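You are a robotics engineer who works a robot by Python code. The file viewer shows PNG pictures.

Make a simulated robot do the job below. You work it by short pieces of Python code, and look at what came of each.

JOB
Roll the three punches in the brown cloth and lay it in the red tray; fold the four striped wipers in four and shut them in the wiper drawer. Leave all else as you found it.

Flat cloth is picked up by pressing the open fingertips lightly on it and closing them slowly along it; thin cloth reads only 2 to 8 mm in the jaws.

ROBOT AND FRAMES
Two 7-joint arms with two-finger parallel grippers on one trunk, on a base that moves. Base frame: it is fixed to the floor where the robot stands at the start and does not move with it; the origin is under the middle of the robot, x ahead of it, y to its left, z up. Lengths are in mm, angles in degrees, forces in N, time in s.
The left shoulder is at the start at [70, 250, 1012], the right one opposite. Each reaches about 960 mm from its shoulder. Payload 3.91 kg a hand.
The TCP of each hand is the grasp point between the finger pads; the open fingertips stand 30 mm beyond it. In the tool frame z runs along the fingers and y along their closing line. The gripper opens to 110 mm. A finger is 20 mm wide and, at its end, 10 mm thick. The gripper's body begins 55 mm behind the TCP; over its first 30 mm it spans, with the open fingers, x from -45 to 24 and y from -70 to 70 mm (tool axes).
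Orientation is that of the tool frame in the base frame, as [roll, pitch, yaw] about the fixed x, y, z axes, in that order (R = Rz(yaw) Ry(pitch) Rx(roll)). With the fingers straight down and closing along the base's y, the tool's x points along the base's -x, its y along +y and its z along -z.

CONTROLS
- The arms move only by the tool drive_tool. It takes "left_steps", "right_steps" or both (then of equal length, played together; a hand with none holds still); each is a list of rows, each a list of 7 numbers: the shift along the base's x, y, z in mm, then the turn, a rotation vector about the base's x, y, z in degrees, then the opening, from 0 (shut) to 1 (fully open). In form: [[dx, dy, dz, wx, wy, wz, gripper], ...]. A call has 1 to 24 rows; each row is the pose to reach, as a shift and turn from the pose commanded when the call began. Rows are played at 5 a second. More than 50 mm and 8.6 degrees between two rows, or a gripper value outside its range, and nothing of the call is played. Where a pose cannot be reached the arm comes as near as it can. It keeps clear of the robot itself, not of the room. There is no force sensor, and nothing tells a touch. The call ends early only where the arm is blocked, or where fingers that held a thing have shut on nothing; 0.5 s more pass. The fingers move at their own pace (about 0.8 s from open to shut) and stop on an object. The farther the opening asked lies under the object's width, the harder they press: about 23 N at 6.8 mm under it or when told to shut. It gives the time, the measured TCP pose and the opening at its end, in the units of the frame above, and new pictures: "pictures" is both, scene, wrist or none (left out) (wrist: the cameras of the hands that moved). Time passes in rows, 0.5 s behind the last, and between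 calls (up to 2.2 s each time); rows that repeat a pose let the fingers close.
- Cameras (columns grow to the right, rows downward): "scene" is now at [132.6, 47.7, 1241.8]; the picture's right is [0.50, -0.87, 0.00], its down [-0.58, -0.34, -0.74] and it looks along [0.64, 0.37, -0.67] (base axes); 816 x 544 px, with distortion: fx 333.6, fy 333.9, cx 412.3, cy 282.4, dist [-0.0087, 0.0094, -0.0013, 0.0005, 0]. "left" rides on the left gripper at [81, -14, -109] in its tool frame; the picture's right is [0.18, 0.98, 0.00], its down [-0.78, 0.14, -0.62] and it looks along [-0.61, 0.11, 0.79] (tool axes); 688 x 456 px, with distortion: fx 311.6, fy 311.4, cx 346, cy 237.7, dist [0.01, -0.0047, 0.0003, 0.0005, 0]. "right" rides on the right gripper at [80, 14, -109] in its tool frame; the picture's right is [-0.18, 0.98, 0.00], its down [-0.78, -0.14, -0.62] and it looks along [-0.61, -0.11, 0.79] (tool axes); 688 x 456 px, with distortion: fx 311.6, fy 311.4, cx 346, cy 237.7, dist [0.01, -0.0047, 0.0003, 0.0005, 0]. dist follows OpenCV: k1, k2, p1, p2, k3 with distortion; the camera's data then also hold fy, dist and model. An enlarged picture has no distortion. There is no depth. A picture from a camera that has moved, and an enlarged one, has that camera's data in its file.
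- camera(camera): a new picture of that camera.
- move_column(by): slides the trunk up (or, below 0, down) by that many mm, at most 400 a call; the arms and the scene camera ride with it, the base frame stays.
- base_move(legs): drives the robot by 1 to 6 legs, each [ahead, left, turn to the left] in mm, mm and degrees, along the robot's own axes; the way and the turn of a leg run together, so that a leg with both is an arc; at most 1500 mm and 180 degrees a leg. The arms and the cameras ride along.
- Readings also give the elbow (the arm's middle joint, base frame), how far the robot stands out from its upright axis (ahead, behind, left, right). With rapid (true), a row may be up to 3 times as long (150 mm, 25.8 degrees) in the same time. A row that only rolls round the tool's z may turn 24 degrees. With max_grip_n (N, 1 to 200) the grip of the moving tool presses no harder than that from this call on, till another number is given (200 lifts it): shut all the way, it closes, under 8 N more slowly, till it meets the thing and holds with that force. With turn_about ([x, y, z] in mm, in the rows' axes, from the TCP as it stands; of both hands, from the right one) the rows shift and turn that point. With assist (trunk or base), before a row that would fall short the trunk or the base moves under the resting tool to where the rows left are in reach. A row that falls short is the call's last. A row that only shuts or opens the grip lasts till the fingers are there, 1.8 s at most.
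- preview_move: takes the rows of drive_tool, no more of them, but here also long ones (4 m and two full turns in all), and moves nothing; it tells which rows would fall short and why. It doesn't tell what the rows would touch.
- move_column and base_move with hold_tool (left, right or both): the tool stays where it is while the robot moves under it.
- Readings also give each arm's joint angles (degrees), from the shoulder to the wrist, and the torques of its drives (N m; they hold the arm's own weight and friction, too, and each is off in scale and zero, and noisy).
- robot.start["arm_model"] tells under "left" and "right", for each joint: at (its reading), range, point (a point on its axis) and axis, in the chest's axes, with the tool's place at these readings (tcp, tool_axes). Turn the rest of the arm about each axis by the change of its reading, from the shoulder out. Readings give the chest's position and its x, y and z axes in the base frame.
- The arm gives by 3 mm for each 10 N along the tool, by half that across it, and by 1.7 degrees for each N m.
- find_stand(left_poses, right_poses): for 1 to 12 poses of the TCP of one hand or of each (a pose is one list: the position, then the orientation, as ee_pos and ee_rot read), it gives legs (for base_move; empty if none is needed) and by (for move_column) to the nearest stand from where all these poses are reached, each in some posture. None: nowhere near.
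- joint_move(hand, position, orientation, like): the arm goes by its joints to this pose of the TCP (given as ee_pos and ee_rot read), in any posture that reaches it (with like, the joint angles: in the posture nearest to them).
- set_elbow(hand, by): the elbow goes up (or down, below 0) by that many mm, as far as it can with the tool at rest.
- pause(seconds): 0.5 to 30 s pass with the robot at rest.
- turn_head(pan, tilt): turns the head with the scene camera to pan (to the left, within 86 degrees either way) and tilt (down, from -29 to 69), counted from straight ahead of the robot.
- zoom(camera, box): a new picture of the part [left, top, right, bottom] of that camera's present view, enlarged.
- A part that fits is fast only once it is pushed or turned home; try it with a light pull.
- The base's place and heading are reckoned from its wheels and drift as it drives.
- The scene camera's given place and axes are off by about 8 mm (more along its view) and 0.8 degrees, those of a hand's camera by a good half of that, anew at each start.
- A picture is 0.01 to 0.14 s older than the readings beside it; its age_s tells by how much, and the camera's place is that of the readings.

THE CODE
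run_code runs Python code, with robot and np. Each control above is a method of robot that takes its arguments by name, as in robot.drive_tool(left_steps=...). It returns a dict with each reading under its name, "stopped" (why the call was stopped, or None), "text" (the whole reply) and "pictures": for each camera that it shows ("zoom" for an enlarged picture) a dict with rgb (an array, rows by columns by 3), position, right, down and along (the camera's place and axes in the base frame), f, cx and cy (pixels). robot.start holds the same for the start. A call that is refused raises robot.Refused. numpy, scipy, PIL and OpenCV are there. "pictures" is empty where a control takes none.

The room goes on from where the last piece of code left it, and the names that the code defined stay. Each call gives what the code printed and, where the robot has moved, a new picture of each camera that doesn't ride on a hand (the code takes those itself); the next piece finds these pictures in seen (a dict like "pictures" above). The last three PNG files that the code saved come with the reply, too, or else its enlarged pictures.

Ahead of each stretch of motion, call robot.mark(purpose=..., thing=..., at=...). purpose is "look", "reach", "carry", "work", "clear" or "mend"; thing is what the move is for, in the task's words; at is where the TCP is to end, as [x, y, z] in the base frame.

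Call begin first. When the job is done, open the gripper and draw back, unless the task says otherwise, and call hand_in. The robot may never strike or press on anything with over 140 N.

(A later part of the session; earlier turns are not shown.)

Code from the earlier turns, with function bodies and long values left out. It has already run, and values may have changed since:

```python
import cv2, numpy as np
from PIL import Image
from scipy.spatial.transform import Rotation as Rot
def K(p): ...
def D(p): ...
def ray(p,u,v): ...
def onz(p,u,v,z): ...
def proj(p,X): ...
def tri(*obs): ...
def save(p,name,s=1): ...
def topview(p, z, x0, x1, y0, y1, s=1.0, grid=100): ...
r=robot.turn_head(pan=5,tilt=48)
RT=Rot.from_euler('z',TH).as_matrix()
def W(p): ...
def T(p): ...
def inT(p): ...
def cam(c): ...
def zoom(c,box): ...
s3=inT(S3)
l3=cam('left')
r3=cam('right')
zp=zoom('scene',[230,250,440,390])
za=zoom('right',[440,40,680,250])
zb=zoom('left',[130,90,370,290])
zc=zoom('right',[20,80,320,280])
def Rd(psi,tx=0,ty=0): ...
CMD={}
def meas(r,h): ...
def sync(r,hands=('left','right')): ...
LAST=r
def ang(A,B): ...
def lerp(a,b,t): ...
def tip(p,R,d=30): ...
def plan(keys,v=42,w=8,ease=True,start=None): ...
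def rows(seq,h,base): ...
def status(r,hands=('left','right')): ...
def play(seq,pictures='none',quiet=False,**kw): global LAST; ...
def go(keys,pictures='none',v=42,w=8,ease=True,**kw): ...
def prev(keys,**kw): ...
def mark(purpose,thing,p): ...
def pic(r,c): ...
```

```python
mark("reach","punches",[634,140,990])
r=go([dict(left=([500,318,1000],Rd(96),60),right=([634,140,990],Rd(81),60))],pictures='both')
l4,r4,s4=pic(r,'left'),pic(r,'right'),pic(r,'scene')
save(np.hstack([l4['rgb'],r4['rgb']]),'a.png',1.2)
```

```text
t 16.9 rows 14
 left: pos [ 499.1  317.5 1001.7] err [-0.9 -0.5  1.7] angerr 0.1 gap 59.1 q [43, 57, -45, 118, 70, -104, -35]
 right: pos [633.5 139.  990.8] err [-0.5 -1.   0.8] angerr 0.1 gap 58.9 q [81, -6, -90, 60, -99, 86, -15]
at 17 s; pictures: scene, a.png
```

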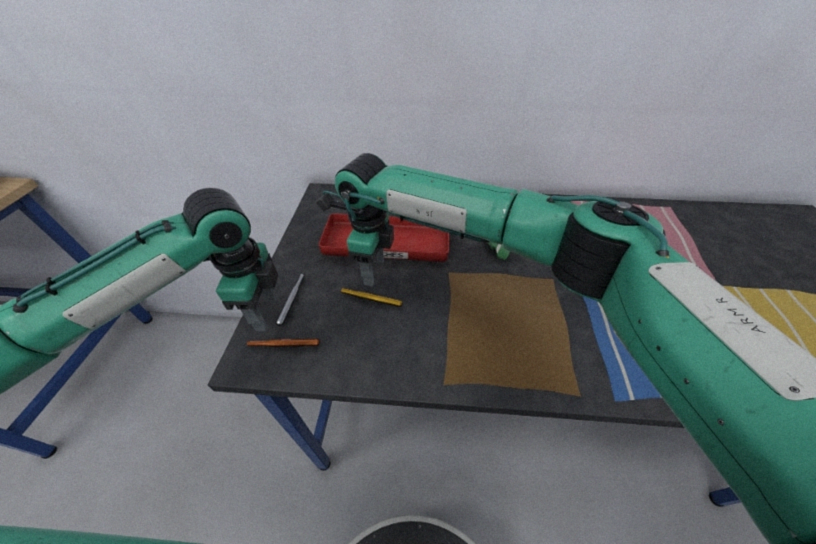

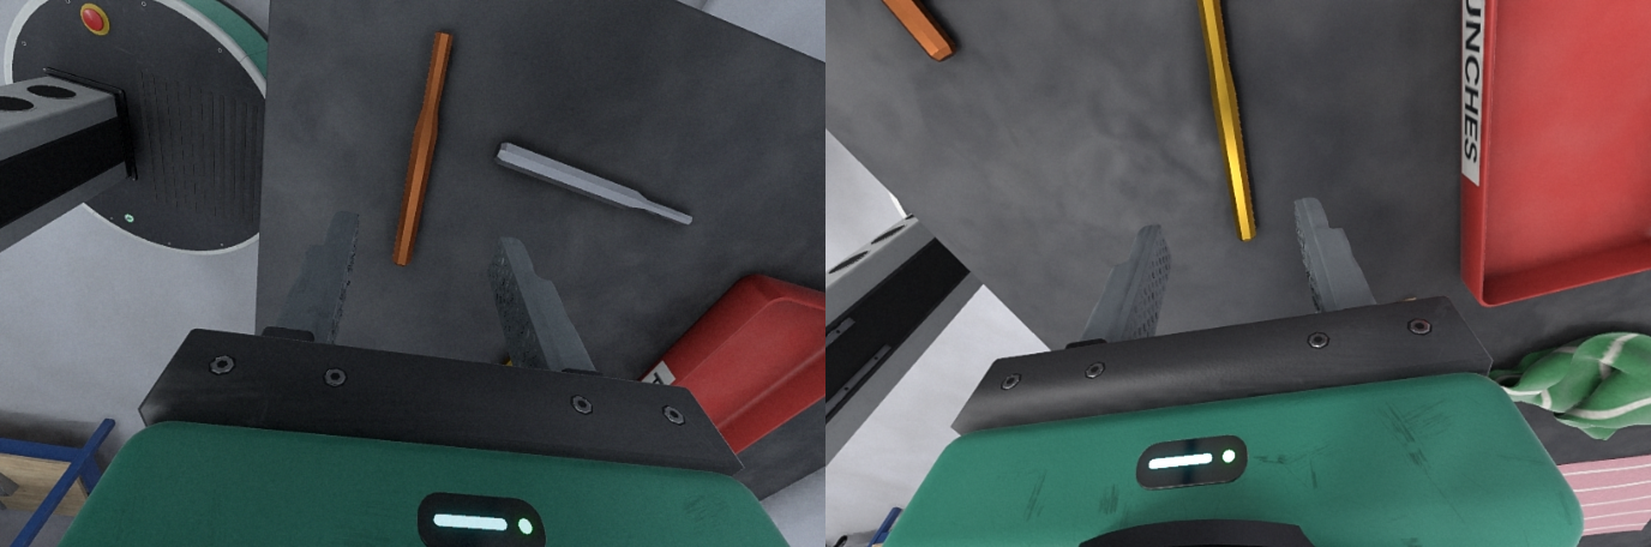

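```python
zl4=zoom('left',[280,10,600,240]);zr4=zoom('right',[40,0,460,230]);zs4=zoom('scene',[200,200,590,410])
save(zl4,'a.png',1.5);save(zr4,'b.png',1.5);save(zs4,'c.png',1.5)
```

```text
at 17 s; pictures: a.png, b.png, c.png
```

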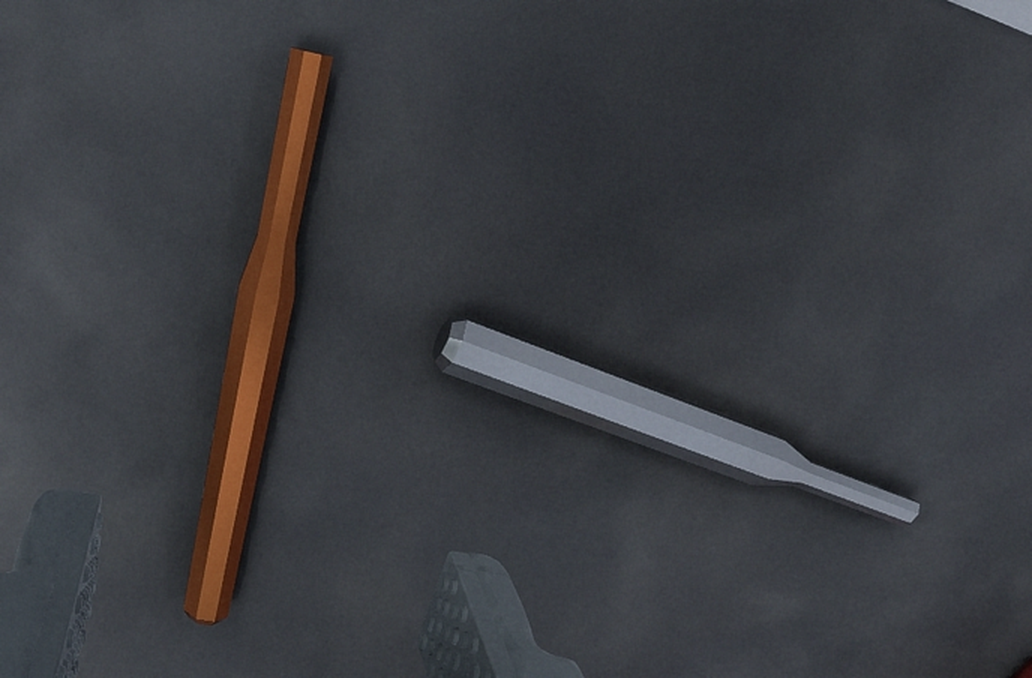

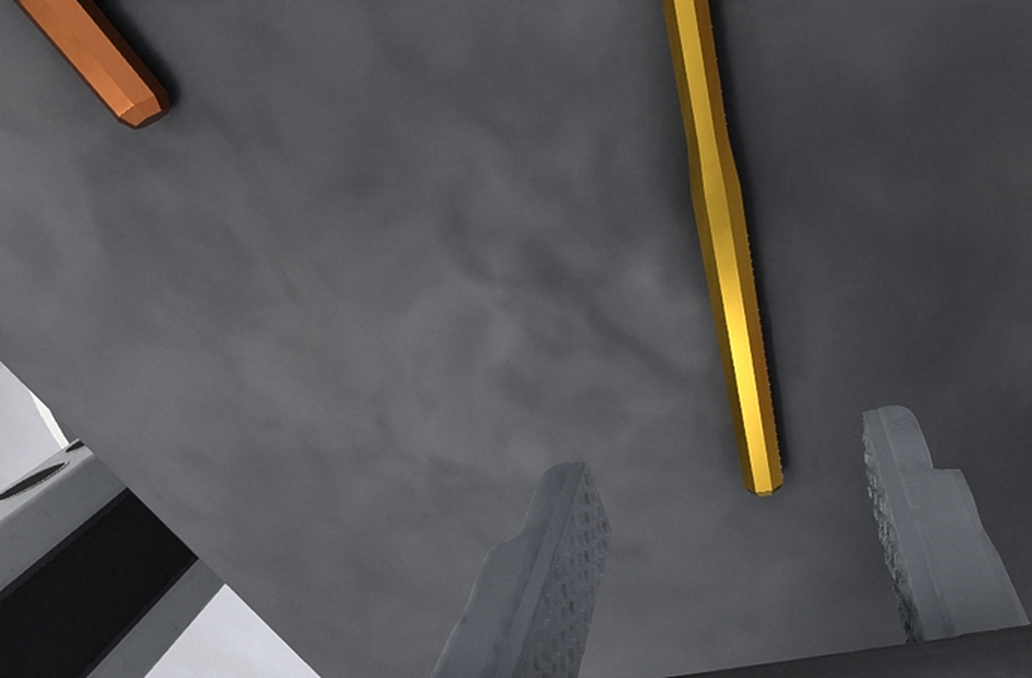

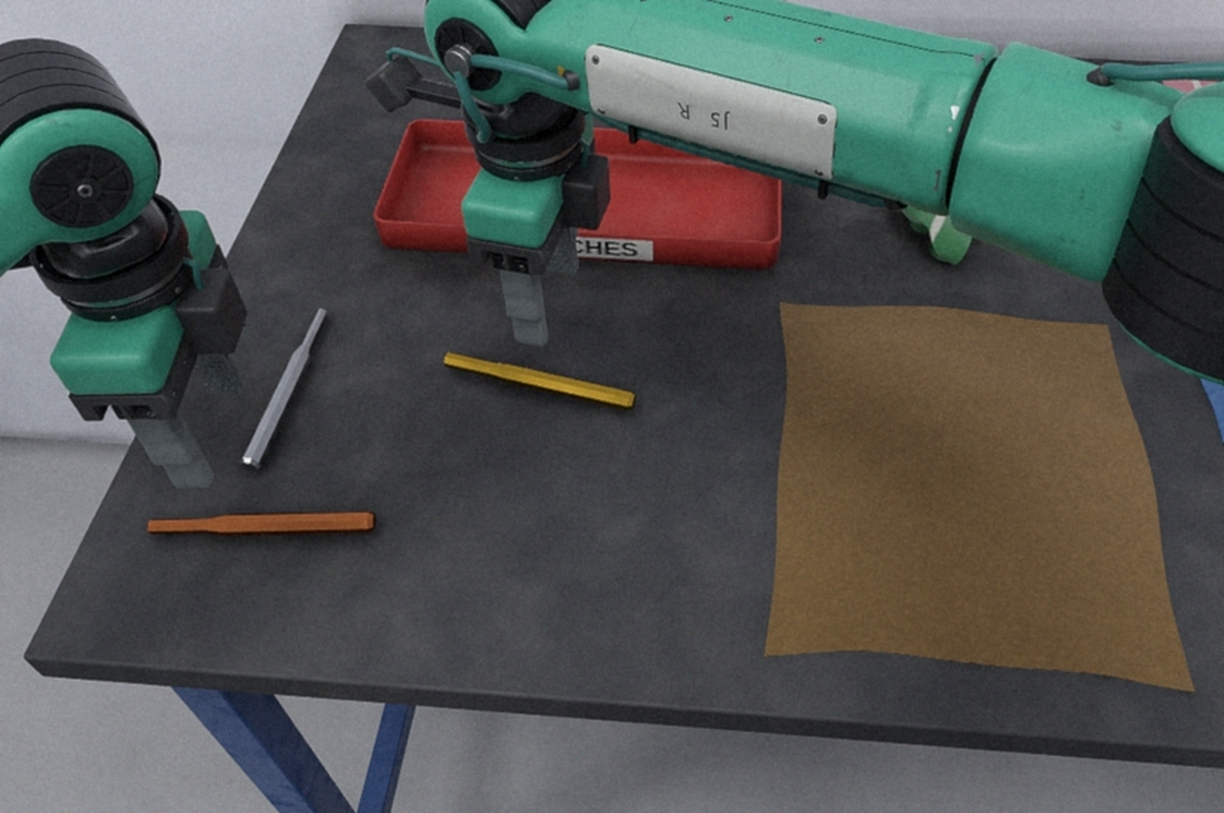

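```python
from scipy.optimize import least_squares
CAL={c:np.zeros(6) for c in('left','right','scene')}   # shift in nominal camera axes (mm), rotvec in camera axes (deg)
def camR(p): return np.stack([p['right'],p['down'],p['along']],1)
def corr(p,c,x=None,ref=None,extra=None):
    """apply the mount correction; ref = unzoomed picture of the same pose (zoom axes may differ)"""
    x=CAL[c] if x is None else x
    B=camR(ref if ref is not None else p);q=dict(p)
    dR=Rot.from_rotvec(np.radians(B@x[3:])).as_matrix()
    q['position']=p['position']+B@x[:3]
    if extra is not None:
        q['position']=q['position']+extra[:3];dR=Rot.from_rotvec(np.radians(extra[3:])).as_matrix()@dR
    for k in('right','down','along'):q[k]=dR@p[k]
    return q
print(camR(zl4)-camR(l4))
views={'l3':(l3,'left'),'r3':(r3,'right'),'s3':(s3,'scene'),'l4':(l4,'left'),'r4':(r4,'right'),'s4':(s4,'scene')}
k=1/1.5
OBS=[('oh','r3',za,226,194),('oh','l3',zb,167,186),('oh','s3',zp,348,352),('oh','l4',zl4,205*k,617*k),('oh','r4',zr4,148*k,113*k),('oh','s4',zs4,374*k,521*k),
('ot','r3',za,518,112),('ot','l3',zb,419,201),('ot','s3',zp,68,359),('ot','l4',zl4,311*k,52*k),('ot','s4',zs4,149*k,527*k),
('sh','r3',za,390,226),('sh','l3',zb,341,264),('sh','s3',zp,195,285),('sh','l4',zl4,443*k,345*k),('sh','s4',zs4,251*k,463*k),
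('st','r3',za,332,421),('st','l3',zb,333,425),('st','s3',zp,283,95),('st','l4',zl4,915*k,513*k),('st','s4',zs4,322*k,312*k),
('yh','r3',r3,376,227),('yh','l3',l3,71,226),('yh','s3',zp,668,204),('yh','r4',zr4,763*k,490*k),('yh','s4',zs4,634*k,400*k),
('yt','s4',zs4,445*k,358*k),
('bnl','r3',zc,578,79),('bnl','s4',zs4,765*k,655*k),('bnr','r3',zc,146,165),('bnr','s4',zs4,1194*k,691*k),('bfl','l3',l3,29,267),('bfl','s4',zs4,780*k,303*k),('bfr','s4',zs4,1108*k,325*k),
('tc','l3',zb,518,43),('tc','s4',zs4,25*k,657*k)]
dz={'oh':7,'ot':7,'sh':6.5,'st':6.5,'yh':6,'yt':6,'bnl':1.5,'bnr':1.5,'bfl':1.5,'bfr':1.5,'tc':-1}
names=list(dz);vn=list(views)
X0=np.concatenate([np.zeros(18),np.zeros(6*len(vn)),[860.],np.concatenate([onz(*[o for o in OBS if o[0]==n][0][2:],862)[:2] for n in names])])
def unpack(x): return {c:x[6*i:6*i+6] for i,c in enumerate(('left','right','scene'))},{v_:x[18+6*i:24+6*i] for i,v_ in enumerate(vn)},x[18+6*len(vn)],{n:x[19+6*len(vn)+2*i:21+6*len(vn)+2*i] for i,n in enumerate(names)}
def res(x):
    C,V,h,P=unpack(x);o=[]
    for n,v_,p,u,vv in OBS:
        ref,c=views[v_];q=corr(p,c,C[c],ref,V[v_])
        o+=list((proj(q,[*P[n],h+dz[n]])[0]-[u,vv])/(p['f']/ref['f']*0.7))
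    for c in C: o+=list(C[c]/(np.array([5,5,8,.6,.6,.6]) if c=='scene' else np.array([3,3,4,.4,.4,.4])))
    for v_ in V: o+=list(V[v_]/(np.array([.5,.5,.5,.05,.05,.05]) if v_[0]=='s' else np.array([2,2,2,.2,.2,.2])))
    return np.array(o)
sol=least_squares(res,X0);C,V,h,P=unpack(sol.x);cov=np.linalg.inv(sol.jac.T@sol.jac)
np.set_printoptions(precision=2)
print('h',h,np.sqrt(cov[18+6*len(vn),18+6*len(vn)]),'cost',sol.cost);print(C);print(V);print(P)
np.set_printoptions(precision=1)
```

```text
[[0. 0. 0.]
 [0. 0. 0.]
 [0. 0. 0.]]
h 861.8340103236156 3.344718675865109 cost 29.4545144010072
{'left': array([-3.89, -4.99,  1.98,  0.44,  0.15, -0.2 ]), 'right': array([ 2.77,  3.71, -7.69, -0.02, -0.05,  0.04]), 'scene': array([-1.5 ,  1.18, 13.82, -0.32, -0.27, -0.2 ])}
{'l3': array([ 1.67, -0.21, -2.59,  0.12,  0.03,  0.1 ]), 'r3': array([-1.49, -0.58,  1.11, -0.03,  0.06, -0.19]), 's3': array([ 0.07, -0.04, -0.03, -0.01, -0.01, -0.01]), 'l4': array([-2.06,  2.58,  0.84,  0.06,  0.14, -0.04]), 'r4': array([ 1.46, -2.07,  1.41, -0.07, -0.01,  0.17]), 's4': array([-0.04,  0.06, -0.02,  0.01,  0.01,  0.01])}
{'oh': array([504.25, 241.94]), 'ot': array([487.18, 390.87]), 'sh': array([541.35, 341.05]), 'st': array([690.83, 335.76]), 'yh': array([623.1 ,  77.49]), 'yt': array([650.75, 227.41]), 'bnl': array([435.62, -23.8 ]), 'bnr': array([ 435.43, -284.93]), 'bfl': array([734.11, -28.89]), 'bfr': array([ 735.5, -289.5]), 'tc': array([390.63, 435.35])}
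at 17 s; pictures: none, as the robot has not moved
```

```python
print(np.abs(camR(zl4)-camR(l4)).max())
def fing(h,r):
    p,R=meas(r,h);g=r[h+'_finger_gap']/2
    return np.array([p+R@np.array([x,s*y,30]) for s in(-1,1) for x,y in((10,g),(-10,g),(10,g+10))])
ims=[]
for h,zz,ref in(('left',l4,l4),('right',r4,r4)):
    q=zoom(h,[220,140,490,310])
    im=np.array(Image.fromarray(q['rgb']).resize((q['rgb'].shape[1]*1,q['rgb'].shape[0]*1)))
    im=np.clip(im*1.6,0,255).astype(np.uint8)
    for col,cc in(((255,0,0),np.zeros(6)),((0,255,0),C[h])):
        for u,vv in proj(corr(q,h,cc,ref),fing(h,LAST)): cv2.circle(im,(int(round(u)),int(round(vv))),2,col,-1)
    ims.append(im);globals()['zf_'+h]=q
save(np.hstack(ims),'a.png',1.3)
```

```text
0.0
at 17 s; pictures: a.png
```

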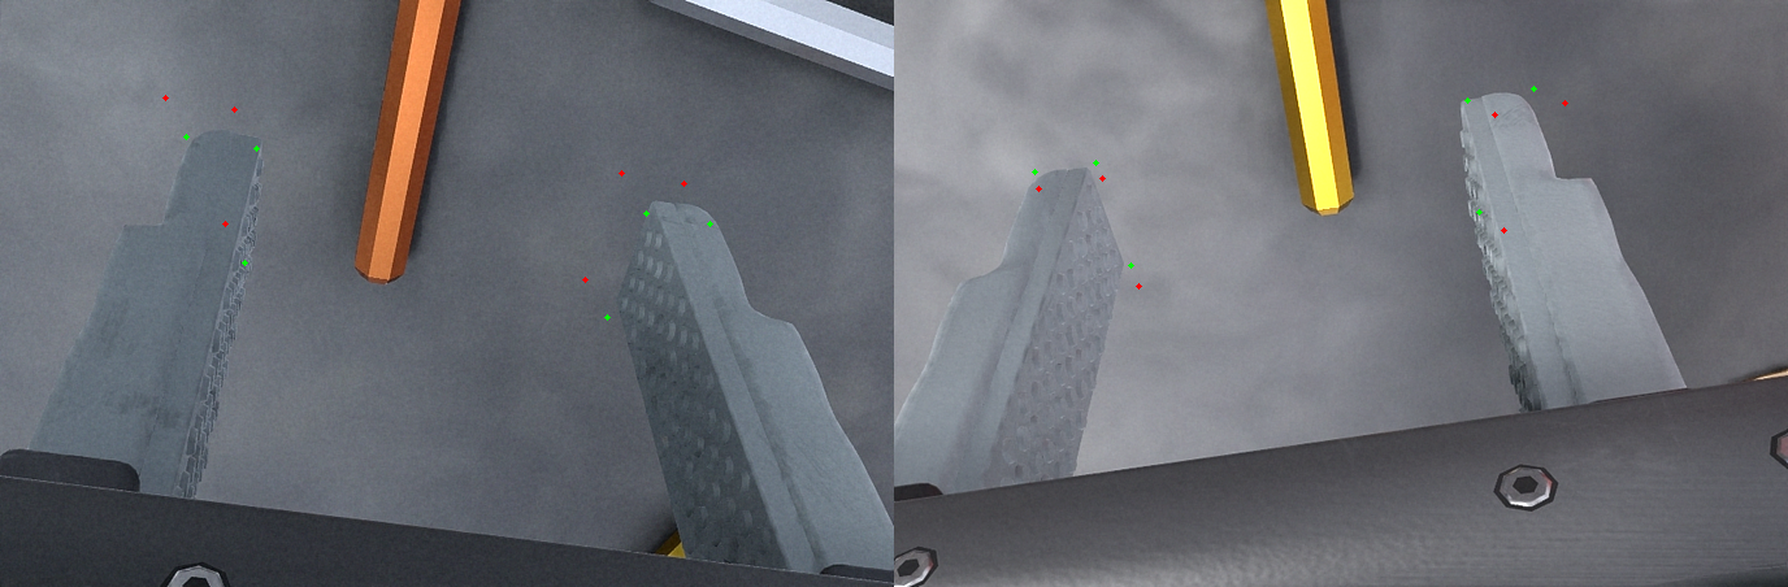

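```python
FO=[('left',0,259,137),('left',3,652,202),('left',4,618,303),('right',0,194,168),('right',1,229,263),('right',3,568,100)]
FP={h:fing(h,LAST) for h in('left','right')};ZF={'left':zf_left,'right':zf_right}
def res2(x):
    C=unpack(x)[0];o=list(res(x))
    for h,i,u,vv in FO: o+=list((proj(corr(ZF[h],h,C[h]),FP[h][i])[0]-np.array([u,vv])/1.3)/2.5)
    return np.array(o)
sol=least_squares(res2,sol.x);C,V,h,P=unpack(sol.x);cov=np.linalg.inv(sol.jac.T@sol.jac)
np.set_printoptions(precision=2)
print('h',h,np.sqrt(cov[18+6*len(vn),18+6*len(vn)]),'cost',sol.cost);print(C);print(V);print(P)
np.set_printoptions(precision=1)
CAL.update(C);HT=h
def cam(c): return corr(inT(robot.camera(camera=c)['pictures'][c]),c)
def zoom(c,box): return corr(inT(robot.zoom(camera=c,box=[int(b) for b in box])['pictures']['zoom']),c)
def pic(r,c): return corr(inT(r['pictures'][c]),c)
a=corr(zl4,'left');b=corr(zr4,'right')
print('orange by left',onz(a,205*k,617*k,HT+7),onz(a,311*k,52*k,HT+7),'silver',onz(a,443*k,345*k,HT+7),onz(a,915*k,513*k,HT+7))
print('yellow by right',onz(b,763*k,490*k,HT+6),onz(b,687*k,0,HT+6))
print('widths',np.linalg.norm(onz(a,222*k,400*k,HT+7)-onz(a,274*k,408*k,HT+7)),np.linalg.norm(onz(b,707*k,290*k,HT+6)-onz(b,757*k,283*k,HT+6)))
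```

```text
h 862.5484178104981 2.1694729404637902 cost 33.96723079594082
{'left': array([-4.6 , -3.35,  3.02,  0.42,  0.09, -0.06]), 'right': array([ 3.99,  3.3 , -7.33, -0.09, -0.12,  0.11]), 'scene': array([-1.89,  1.06, 15.21, -0.31, -0.21, -0.1 ])}
{'l3': array([ 1.34, -0.48, -2.84,  0.09,  0.06,  0.11]), 'r3': array([-1.34, -1.14,  1.13, -0.05,  0.05, -0.22]), 's3': array([ 0.07, -0.05, -0.03, -0.01, -0.01, -0.01]), 'l4': array([-1.21,  3.52,  0.67,  0.1 ,  0.12, -0.01]), 'r4': array([ 0.73, -2.25,  1.86, -0.07,  0.03,  0.17]), 's4': array([-0.04,  0.07, -0.02,  0.01,  0.01,  0.01])}
{'oh': array([504.85, 241.39]), 'ot': array([488.12, 389.9 ]), 'sh': array([542.04, 340.11]), 'st': array([691.2 , 334.53]), 'yh': array([623.09,  77.12]), 'yt': array([650.95, 226.57]), 'bnl': array([435.84, -23.45]), 'bnr': array([ 435.09, -284.02]), 'bfl': array([733.45, -29.23]), 'bfr': array([ 734.35, -289.12]), 'tc': array([391.97, 434.58])}
orange by left [506.5 238.1 869.5] [490.  385.8 869.5] silver [542.9 336.4 869.5] [692.7 330.8 869.5]
yellow by right [622.   81.  868.5] [649.3 219.1 868.5]
widths 14.017341830086618 15.226555606963899
at 17 s; pictures: none, as the robot has not moved
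```

```python
mark("reach","punches",[635,148,896])
r=go([dict(left=([499,303,935],Rd(96.4),40),right=([635,148,935],Rd(78.8),40),r=15),
      dict(left=([499,303,895.5],None,36),right=([635,148,895.5],None,36),v=22)])
tq0=(r['left_joint torques'],r['right_joint torques'])
r=go([dict(left=(None,None,0),right=(None,None,0),gv=12)],ease=False,pictures='wrist')
print(tq0,r['left_joint torques'],r['right_joint torques'])
save(np.hstack([r['pictures']['left']['rgb'],r['pictures']['right']['rgb']]),'a.png',1.2)
```

```text
t 18.3 rows 5
 left: pos [497.8 302.7 896.1] err [-1.2 -0.3  0.6] angerr 0.3 gap 36.0 q [36, 54, -50, 112, 60, -93, -36]
 right: pos [633.6 148.  895.7] err [-1.4 -0.   0.2] angerr 0.3 gap 35.8 q [74, -10, -94, 52, -102, 79, -16]
t 19.8 rows 3
 left: pos [498.1 301.9 897. ] err [-0.9 -1.1  1.5] angerr 0.3 gap 13.4 q [36, 54, -50, 112, 60, -93, -36]
 right: pos [634.2 146.9 896.6] err [-0.8 -1.1  1.1] angerr 0.4 gap 13.4 q [74, -10, -94, 52, -102, 80, -17]
([20.84, 11.72, 3.71, 6.52, 0.05, 0.0, 0.07], [24.77, -0.96, 8.24, 2.86, -0.19, 0.2, 0.1]) [20.76, 11.42, 3.5, 6.21, -0.09, -0.07, 0.04] [24.48, -1.54, 8.06, 2.51, -0.3, 0.09, 0.11]
at 20 s; pictures: scene, a.png
```

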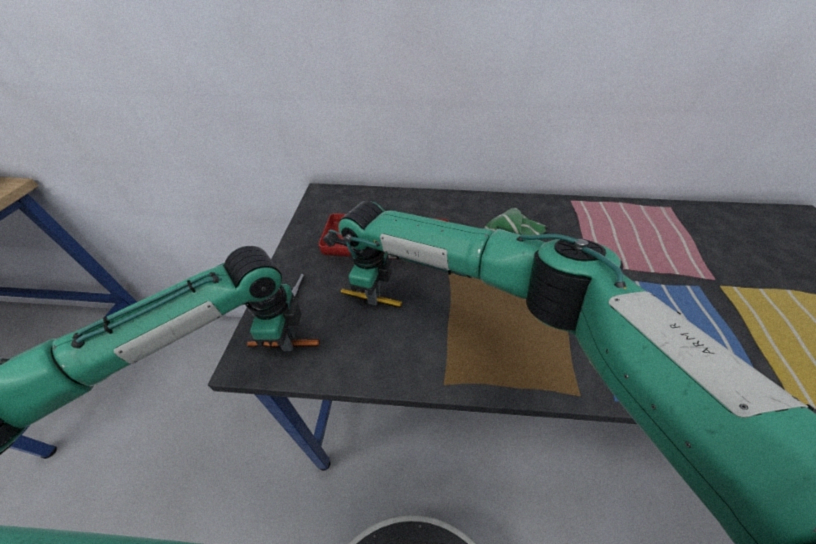

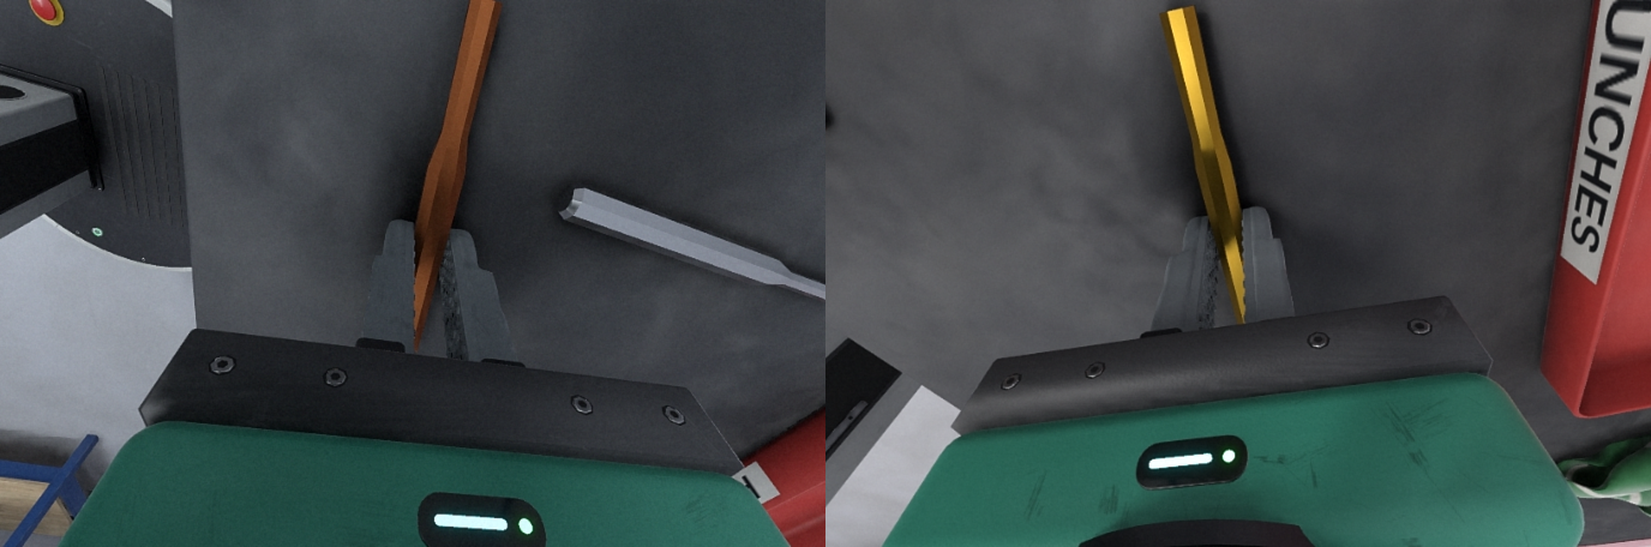

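```python
mark("carry","punches onto the brown cloth",[640,-165,898])
r=go([dict(left=([499,303,945],None,0),right=([635,148,945],None,0),r=30),
      dict(left=([560,140,950],Rd(92),0),right=([641,-165,940],Rd(90),0),r=25),
      dict(left=([566,124,950],Rd(91),0),right=([641,-165,898.5],None,0),v=20)])
print(r['right_joint torques'])
r=go([dict(right=(None,None,26),gv=8)],ease=False,pictures='wrist')
print(r['right_joint torques'])
save(r['pictures']['right'],'a.png',1.2)
```

```text
t 23.2 rows 11
 left: pos [565.  123.6 951. ] err [-1.  -0.4  1. ] angerr 0.3 gap 13.4 q [55, 30, -64, 101, 62, -102, -27]
 right: pos [ 640.6 -165.6  899.6] err [-0.4 -0.6  1.1] angerr 0.1 gap 13.4 q [75, 31, -94, 84, -102, 77, -36]
[24.54, 3.26, 10.97, 2.99, -0.21, 0.19, 0.12]
t 24.6 rows 4
 right: pos [ 641.  -165.9  899.7] err [-0.  -0.9  1.2] angerr 0.1 gap 26.5 q [75, 31, -94, 84, -102, 77, -36]
[23.19, 2.77, 10.31, 2.75, -0.16, 0.24, 0.13]
at 25 s; pictures: scene, a.png
```

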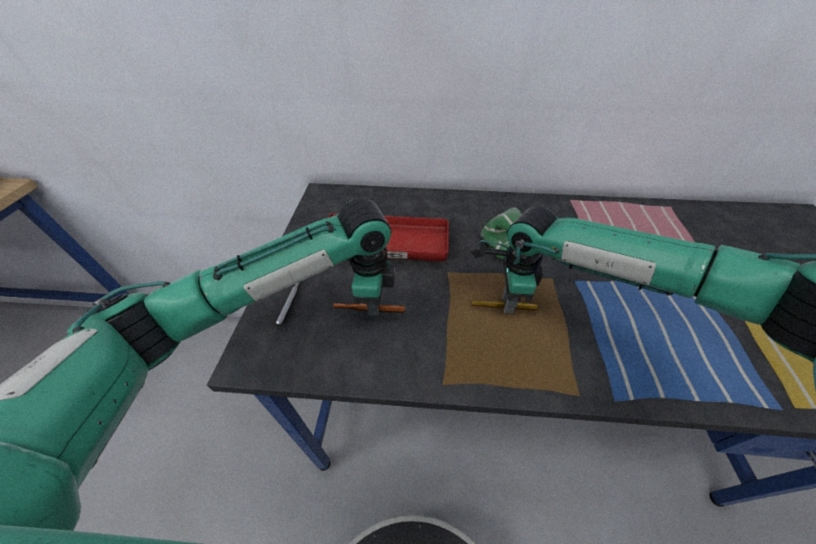

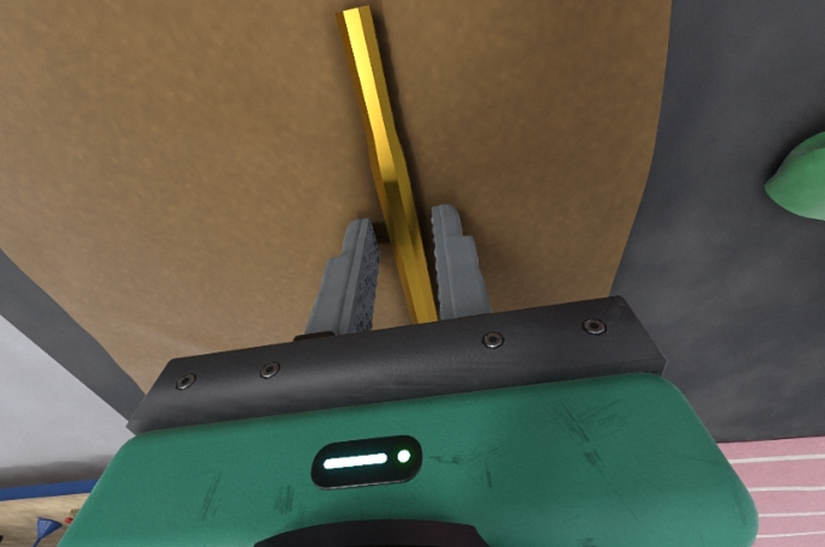

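```python
mark("carry","punches onto the brown cloth",[612,-168,925])
r=go([dict(left=([572,90,950],Rd(90),0),right=([645,-170,950],None,30),r=25),
      dict(left=([611,-168,930],Rd(90),0),right=([690,-440,985],None,40))],pictures='both')
l5,r5,s5=pic(r,'left'),pic(r,'right'),pic(r,'scene')
zg=zoom('scene',[470,195,560,265])
save(np.hstack([l5['rgb'],r5['rgb']]),'a.png',1.2);save(zg,'b.png')
```

```text
t 27.0 rows 9
 left: pos [ 610.1 -168.5  931.1] err [-0.9 -0.5  1.1] angerr 0.1 gap 13.4 q [63, -11, -70, 58, 54, -95, -27]
 right: pos [ 689.5 -441.5  985.8] err [-0.5 -1.5  0.8] angerr 0.2 gap 39.3 q [80, 51, -88, 71, -94, 83, -70]
at 27 s; pictures: scene, a.png, b.png
```

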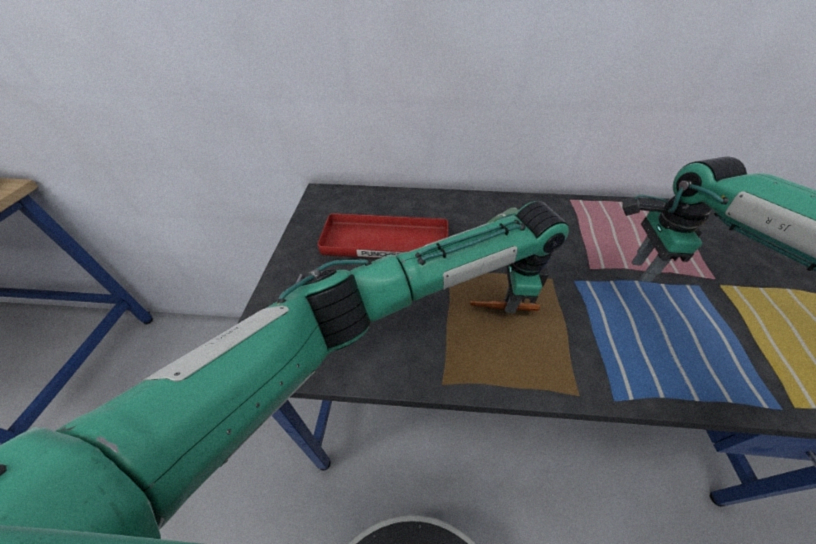

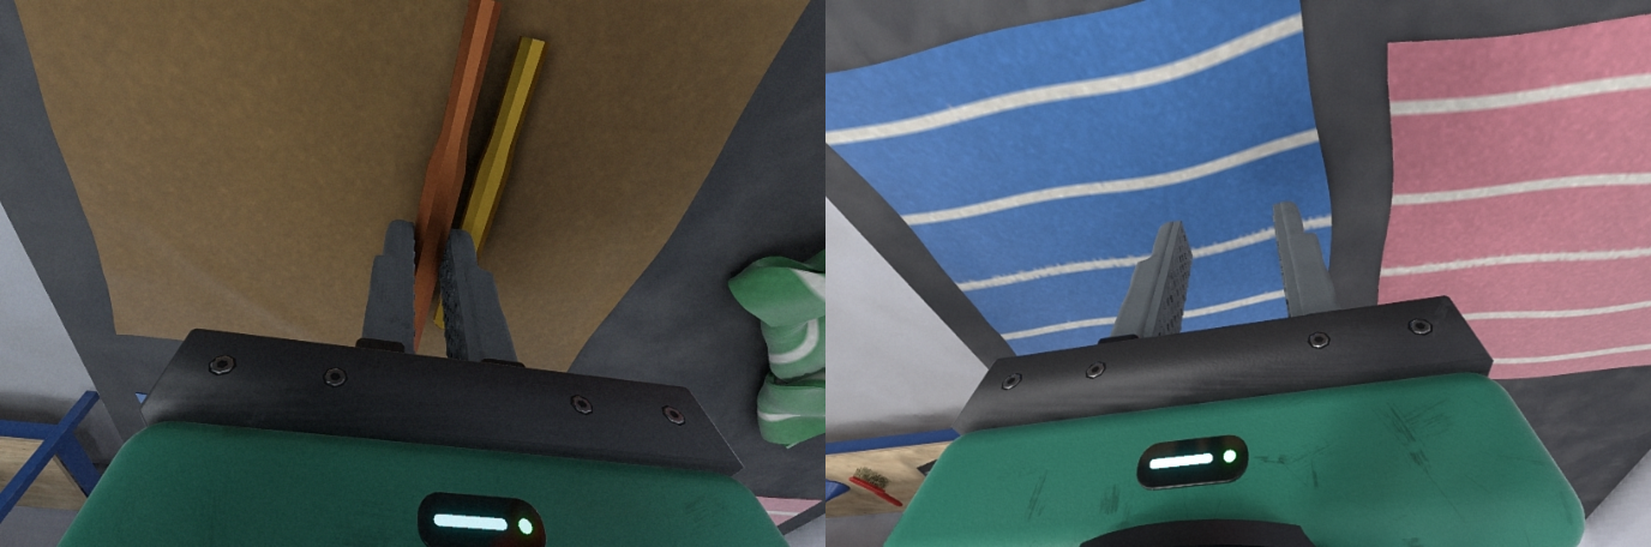

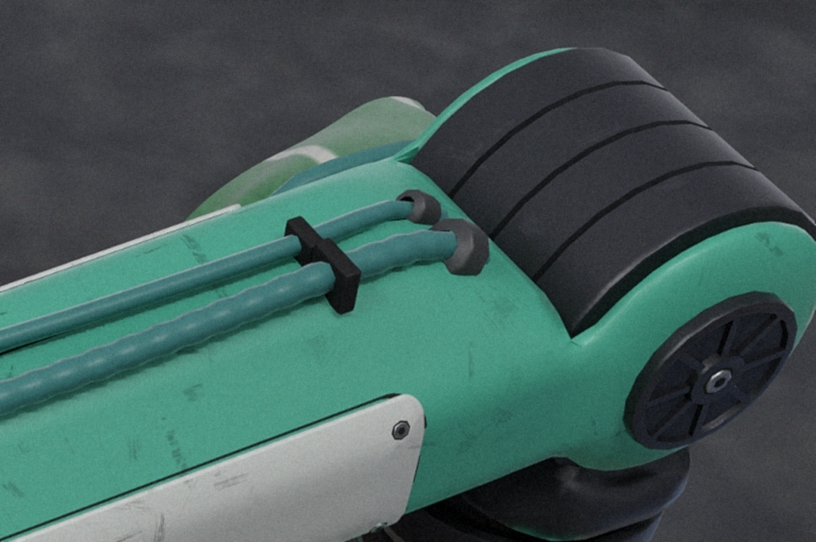

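```python
print(onz(l5,533/1.2,40/1.2,HT+9),onz(l5,490/1.2,190/1.2,HT+9),onz(l5,443/1.2,330/1.2,HT+9))
print('orange',onz(l5,484/1.2,0,931-30+3),onz(l5,445/1.2,170/1.2,931-30+3))
zg=zoom('left',[560,190,688,390]);save(zg,'b.png',1.5)
zg2=zoom('left',[0,0,200,300]);save(zg2,'a.png',1.5)
```

```text
[635.7 -92.  871.5] [ 637.8 -151.   871.5] [ 636.9 -243.3  871.5]
orange [609.6 -84.7 904. ] [ 610.1 -134.2  904. ]
at 27 s; pictures: b.png, a.png
```

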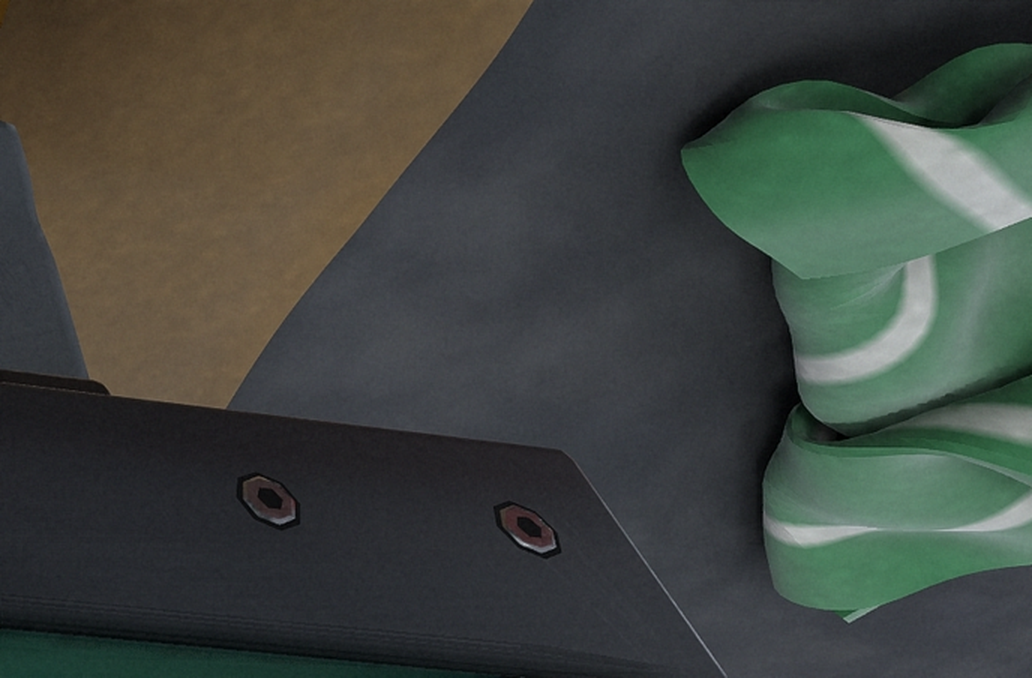

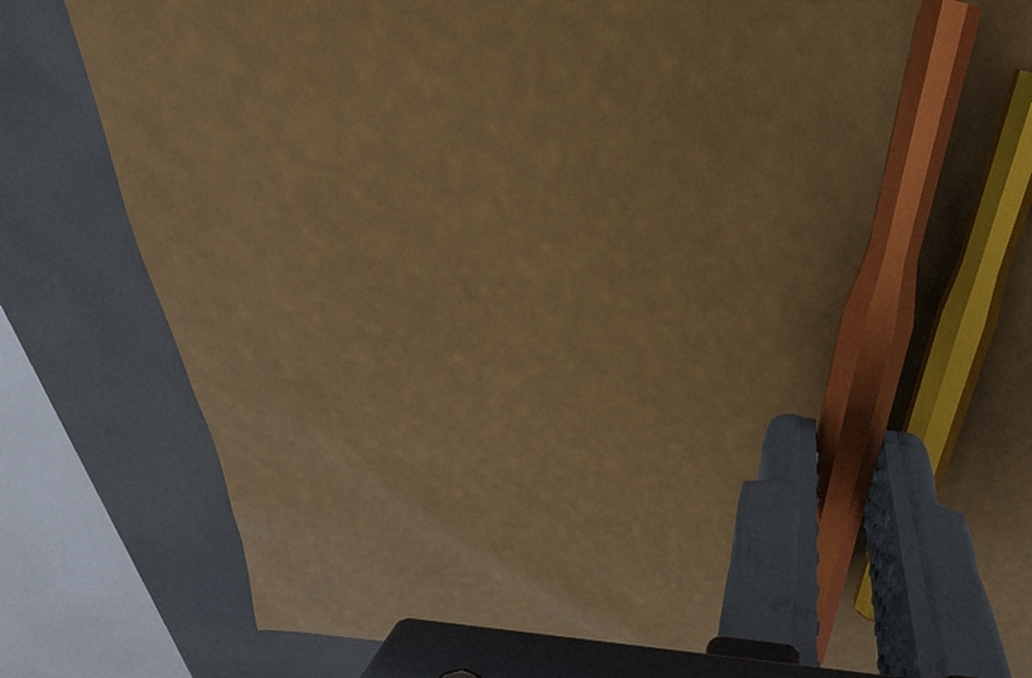

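```python
mark("carry","punches onto the brown cloth",[610,-170,898])
r=go([dict(left=([610,-170,898],None,0),v=18)])
r=go([dict(left=(None,None,20),gv=8)],ease=False)
mark("reach","punches",[606,334,940])
r=go([dict(left=([608,-170,950],None,20),r=22,v=30),
      dict(left=([606,334,945],Rd(178),45))],pictures='both')
l6,s6=pic(r,'left'),pic(r,'scene');save(l6,'a.png',1.2)
zb_=zoom('scene',[430,255,600,405]);save(zb_,'b.png')
```

```text
t 28.0 rows 2
 left: pos [ 608.3 -171.2  898.9] err [-1.7 -1.2  0.9] angerr 0.2 gap 13.4 q [61, -11, -71, 56, 52, -92, -28]
t 28.8 rows 3
 left: pos [ 608.5 -171.5  898.7] err [-1.5 -1.5  0.7] angerr 0.1 gap 23.4 q [61, -12, -71, 56, 52, -92, -28]
t 32.4 rows 15
 left: pos [604.9 333.9 945.7] err [-1.1 -0.1  0.7] angerr 0.4 gap 44.9 q [46, 46, -46, 95, 62, -100, 33]
at 32 s; pictures: scene, a.png, b.png
```

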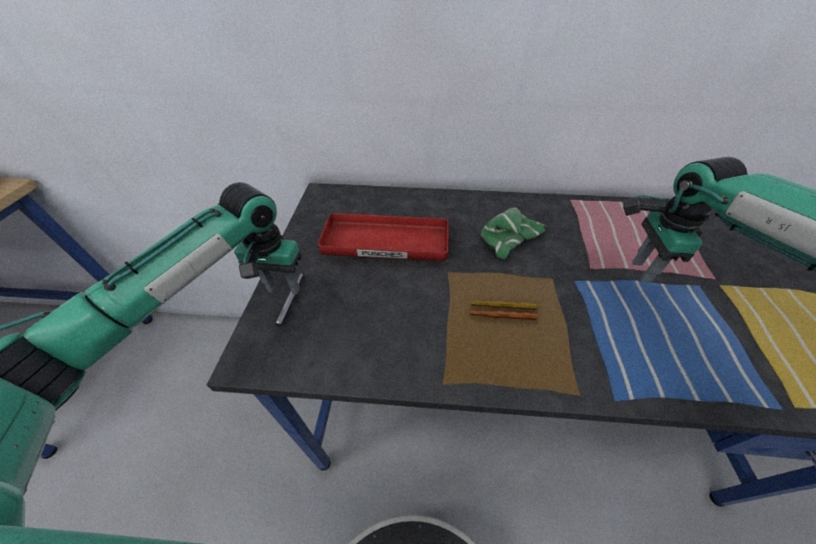

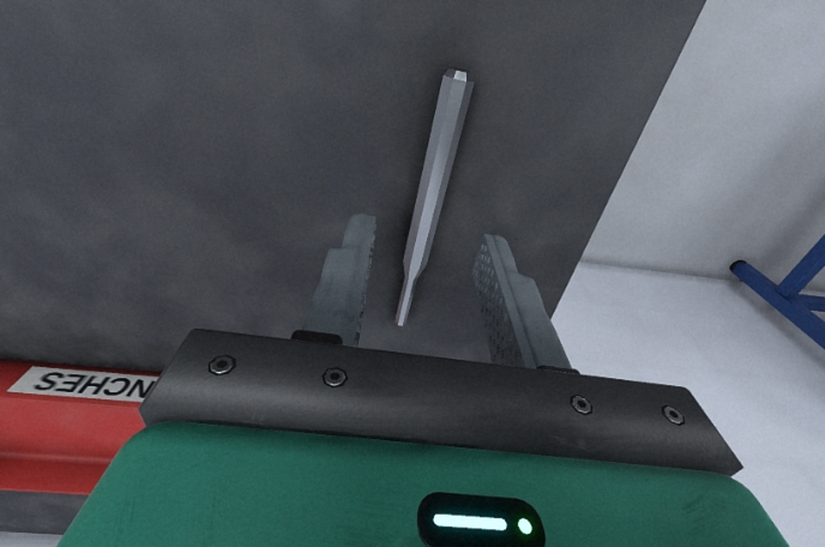

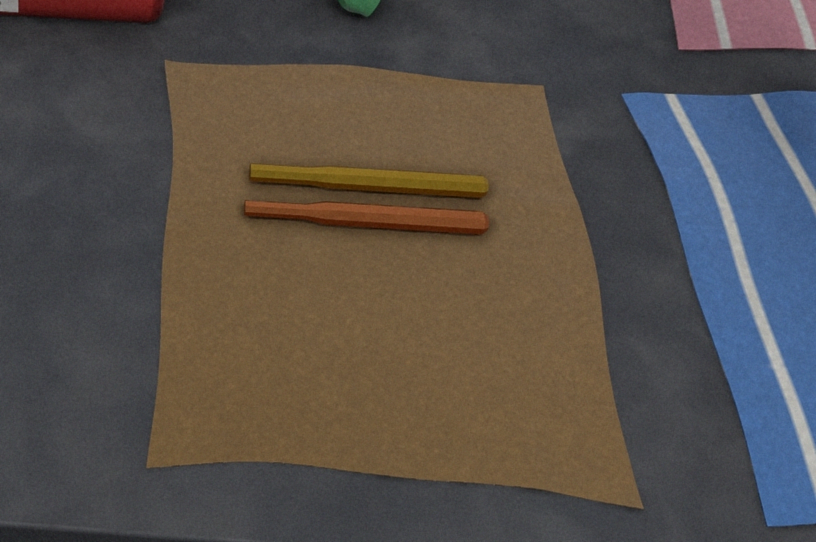

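```python
a_,b_=onz(l6,456/1.2,72/1.2,HT+7),onz(l6,400/1.2,324/1.2,HT+7);print(a_,b_)
d=(b_-a_)/np.linalg.norm(b_-a_);g=a_+d*64;psi=np.degrees(np.arctan2(-d[1],-d[0]))%360;print(g,psi)
print([onz(zb_,u,vv,HT+9) for u,vv in((250,173),(488,187),(245,209),(488,224))])
mark("reach","punches",[g[0],g[1],895])
r=go([dict(left=([g[0]+1,g[1],895.3],Rd(psi),36),v=22)])
r=go([dict(left=(None,None,0),gv=12)],ease=False)
mark("carry","punches onto the brown cloth",[624,-146,925])
r=go([dict(left=([g[0]+1,g[1],950],None,0),r=30),dict(left=([624,-148,950],Rd(90),0),r=18),dict(left=([624,-150,928],None,0),v=20)],pictures='wrist')
l7=pic(r,'left');save(l7,'a.png',1.5)
```

```text
[545.8 338.6 869.5] [695.3 333.3 869.5]
[609.8 336.3 869.5] 178.00139538267817
[array([634.8, -84.8, 871.5]), array([ 636.4, -234.6,  871.5]), array([606. , -80.8, 871.5]), array([ 607.3, -230. ,  871.5])]
t 33.7 rows 4
 left: pos [609.3 335.7 896.8] err [-1.5 -0.6  1.5] angerr 0.1 gap 34.9 q [43, 45, -47, 91, 58, -95, 31]
t 35.1 rows 3
 left: pos [609.1 336.3 897. ] err [-1.7 -0.   1.7] angerr 0.2 gap 13.4 q [43, 45, -47, 91, 58, -95, 30]
t 38.5 rows 15
 left: pos [ 623.2 -150.8  928.8] err [-0.8 -0.8  0.8] angerr 0.3 gap 13.4 q [64, -8, -72, 58, 57, -94, -28]
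at 38 s; pictures: scene, a.png
```

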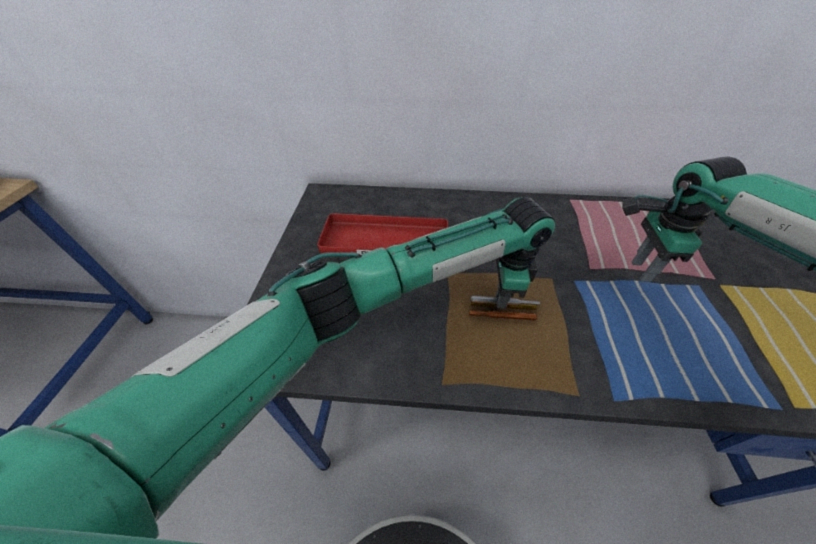

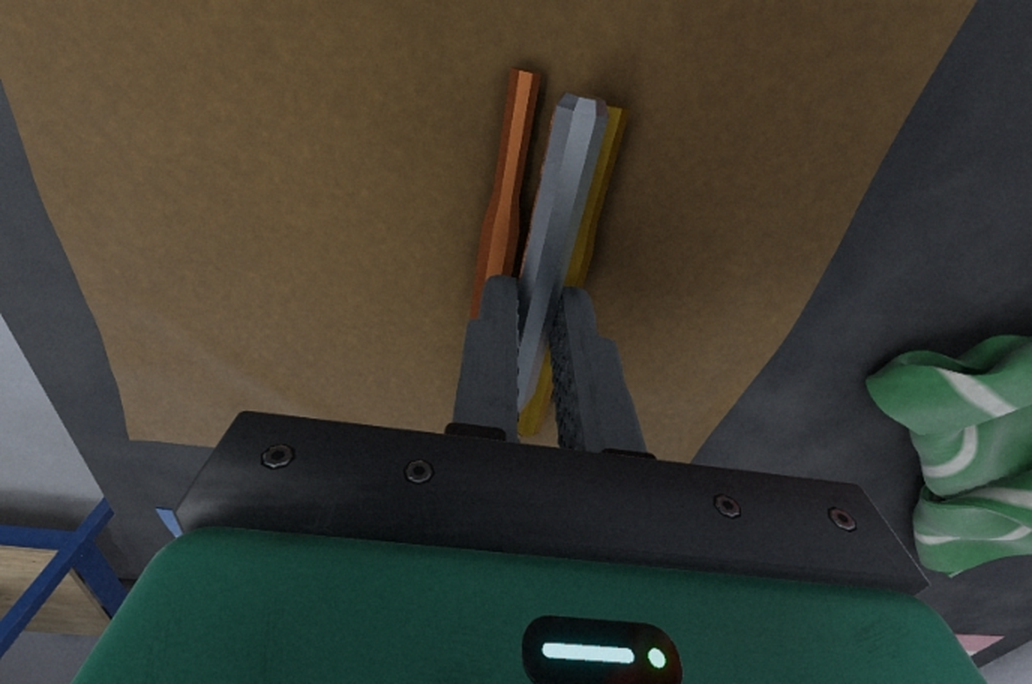

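```python
print(onz(l7,526/1.5,71/1.5,HT+9),onz(l7,500/1.5,240/1.5,HT+9),onz(l7,615/1.5,108/1.5,HT+9))
mark("carry","punches onto the brown cloth",[623,-150,909])
r=go([dict(left=([623.5,-150,909],None,0),v=14)])
r=go([dict(left=(None,None,24),gv=8)],ease=False)
mark("reach","brown cloth",[706,-52,935])
r=go([dict(left=([630,-146,950],None,30),right=([692,-425,983],None,40),r=20),dict(left=([708,-50,940],None,42),right=([708,-266,940],None,42))],pictures='both')
l8,r8=pic(r,'left'),pic(r,'right')
save(np.hstack([l8['rgb'],r8['rgb']]),'a.png',1.2)
zb_=zoom('scene',[420,230,610,405]);save(zb_,'b.png')
```

```text
[608.7 -87.1 871.5] [ 609.3 -141.3  871.5] [637.8 -91.9 871.5]
t 39.4 rows 2
 left: pos [ 622.8 -150.6  909.6] err [-0.7 -0.6  0.6] angerr 0.2 gap 13.4 q [63, -9, -72, 57, 56, -92, -29]
t 40.1 rows 3
 left: pos [ 623.  -150.9  909.7] err [-0.5 -0.9  0.7] angerr 0.3 gap 23.4 q [63, -9, -72, 57, 56, -92, -29]
t 42.4 rows 6
 left: pos [707.1 -50.4 940.8] err [-0.9 -0.4  0.8] angerr 0.1 gap 40.5 q [68, -1, -70, 52, 60, -92, -41]
 right: pos [ 707.6 -266.1  941.2] err [-0.4 -0.1  1.2] angerr 0.4 gap 42.4 q [78, 35, -91, 72, -97, 80, -53]
at 42 s; pictures: scene, a.png, b.png
```

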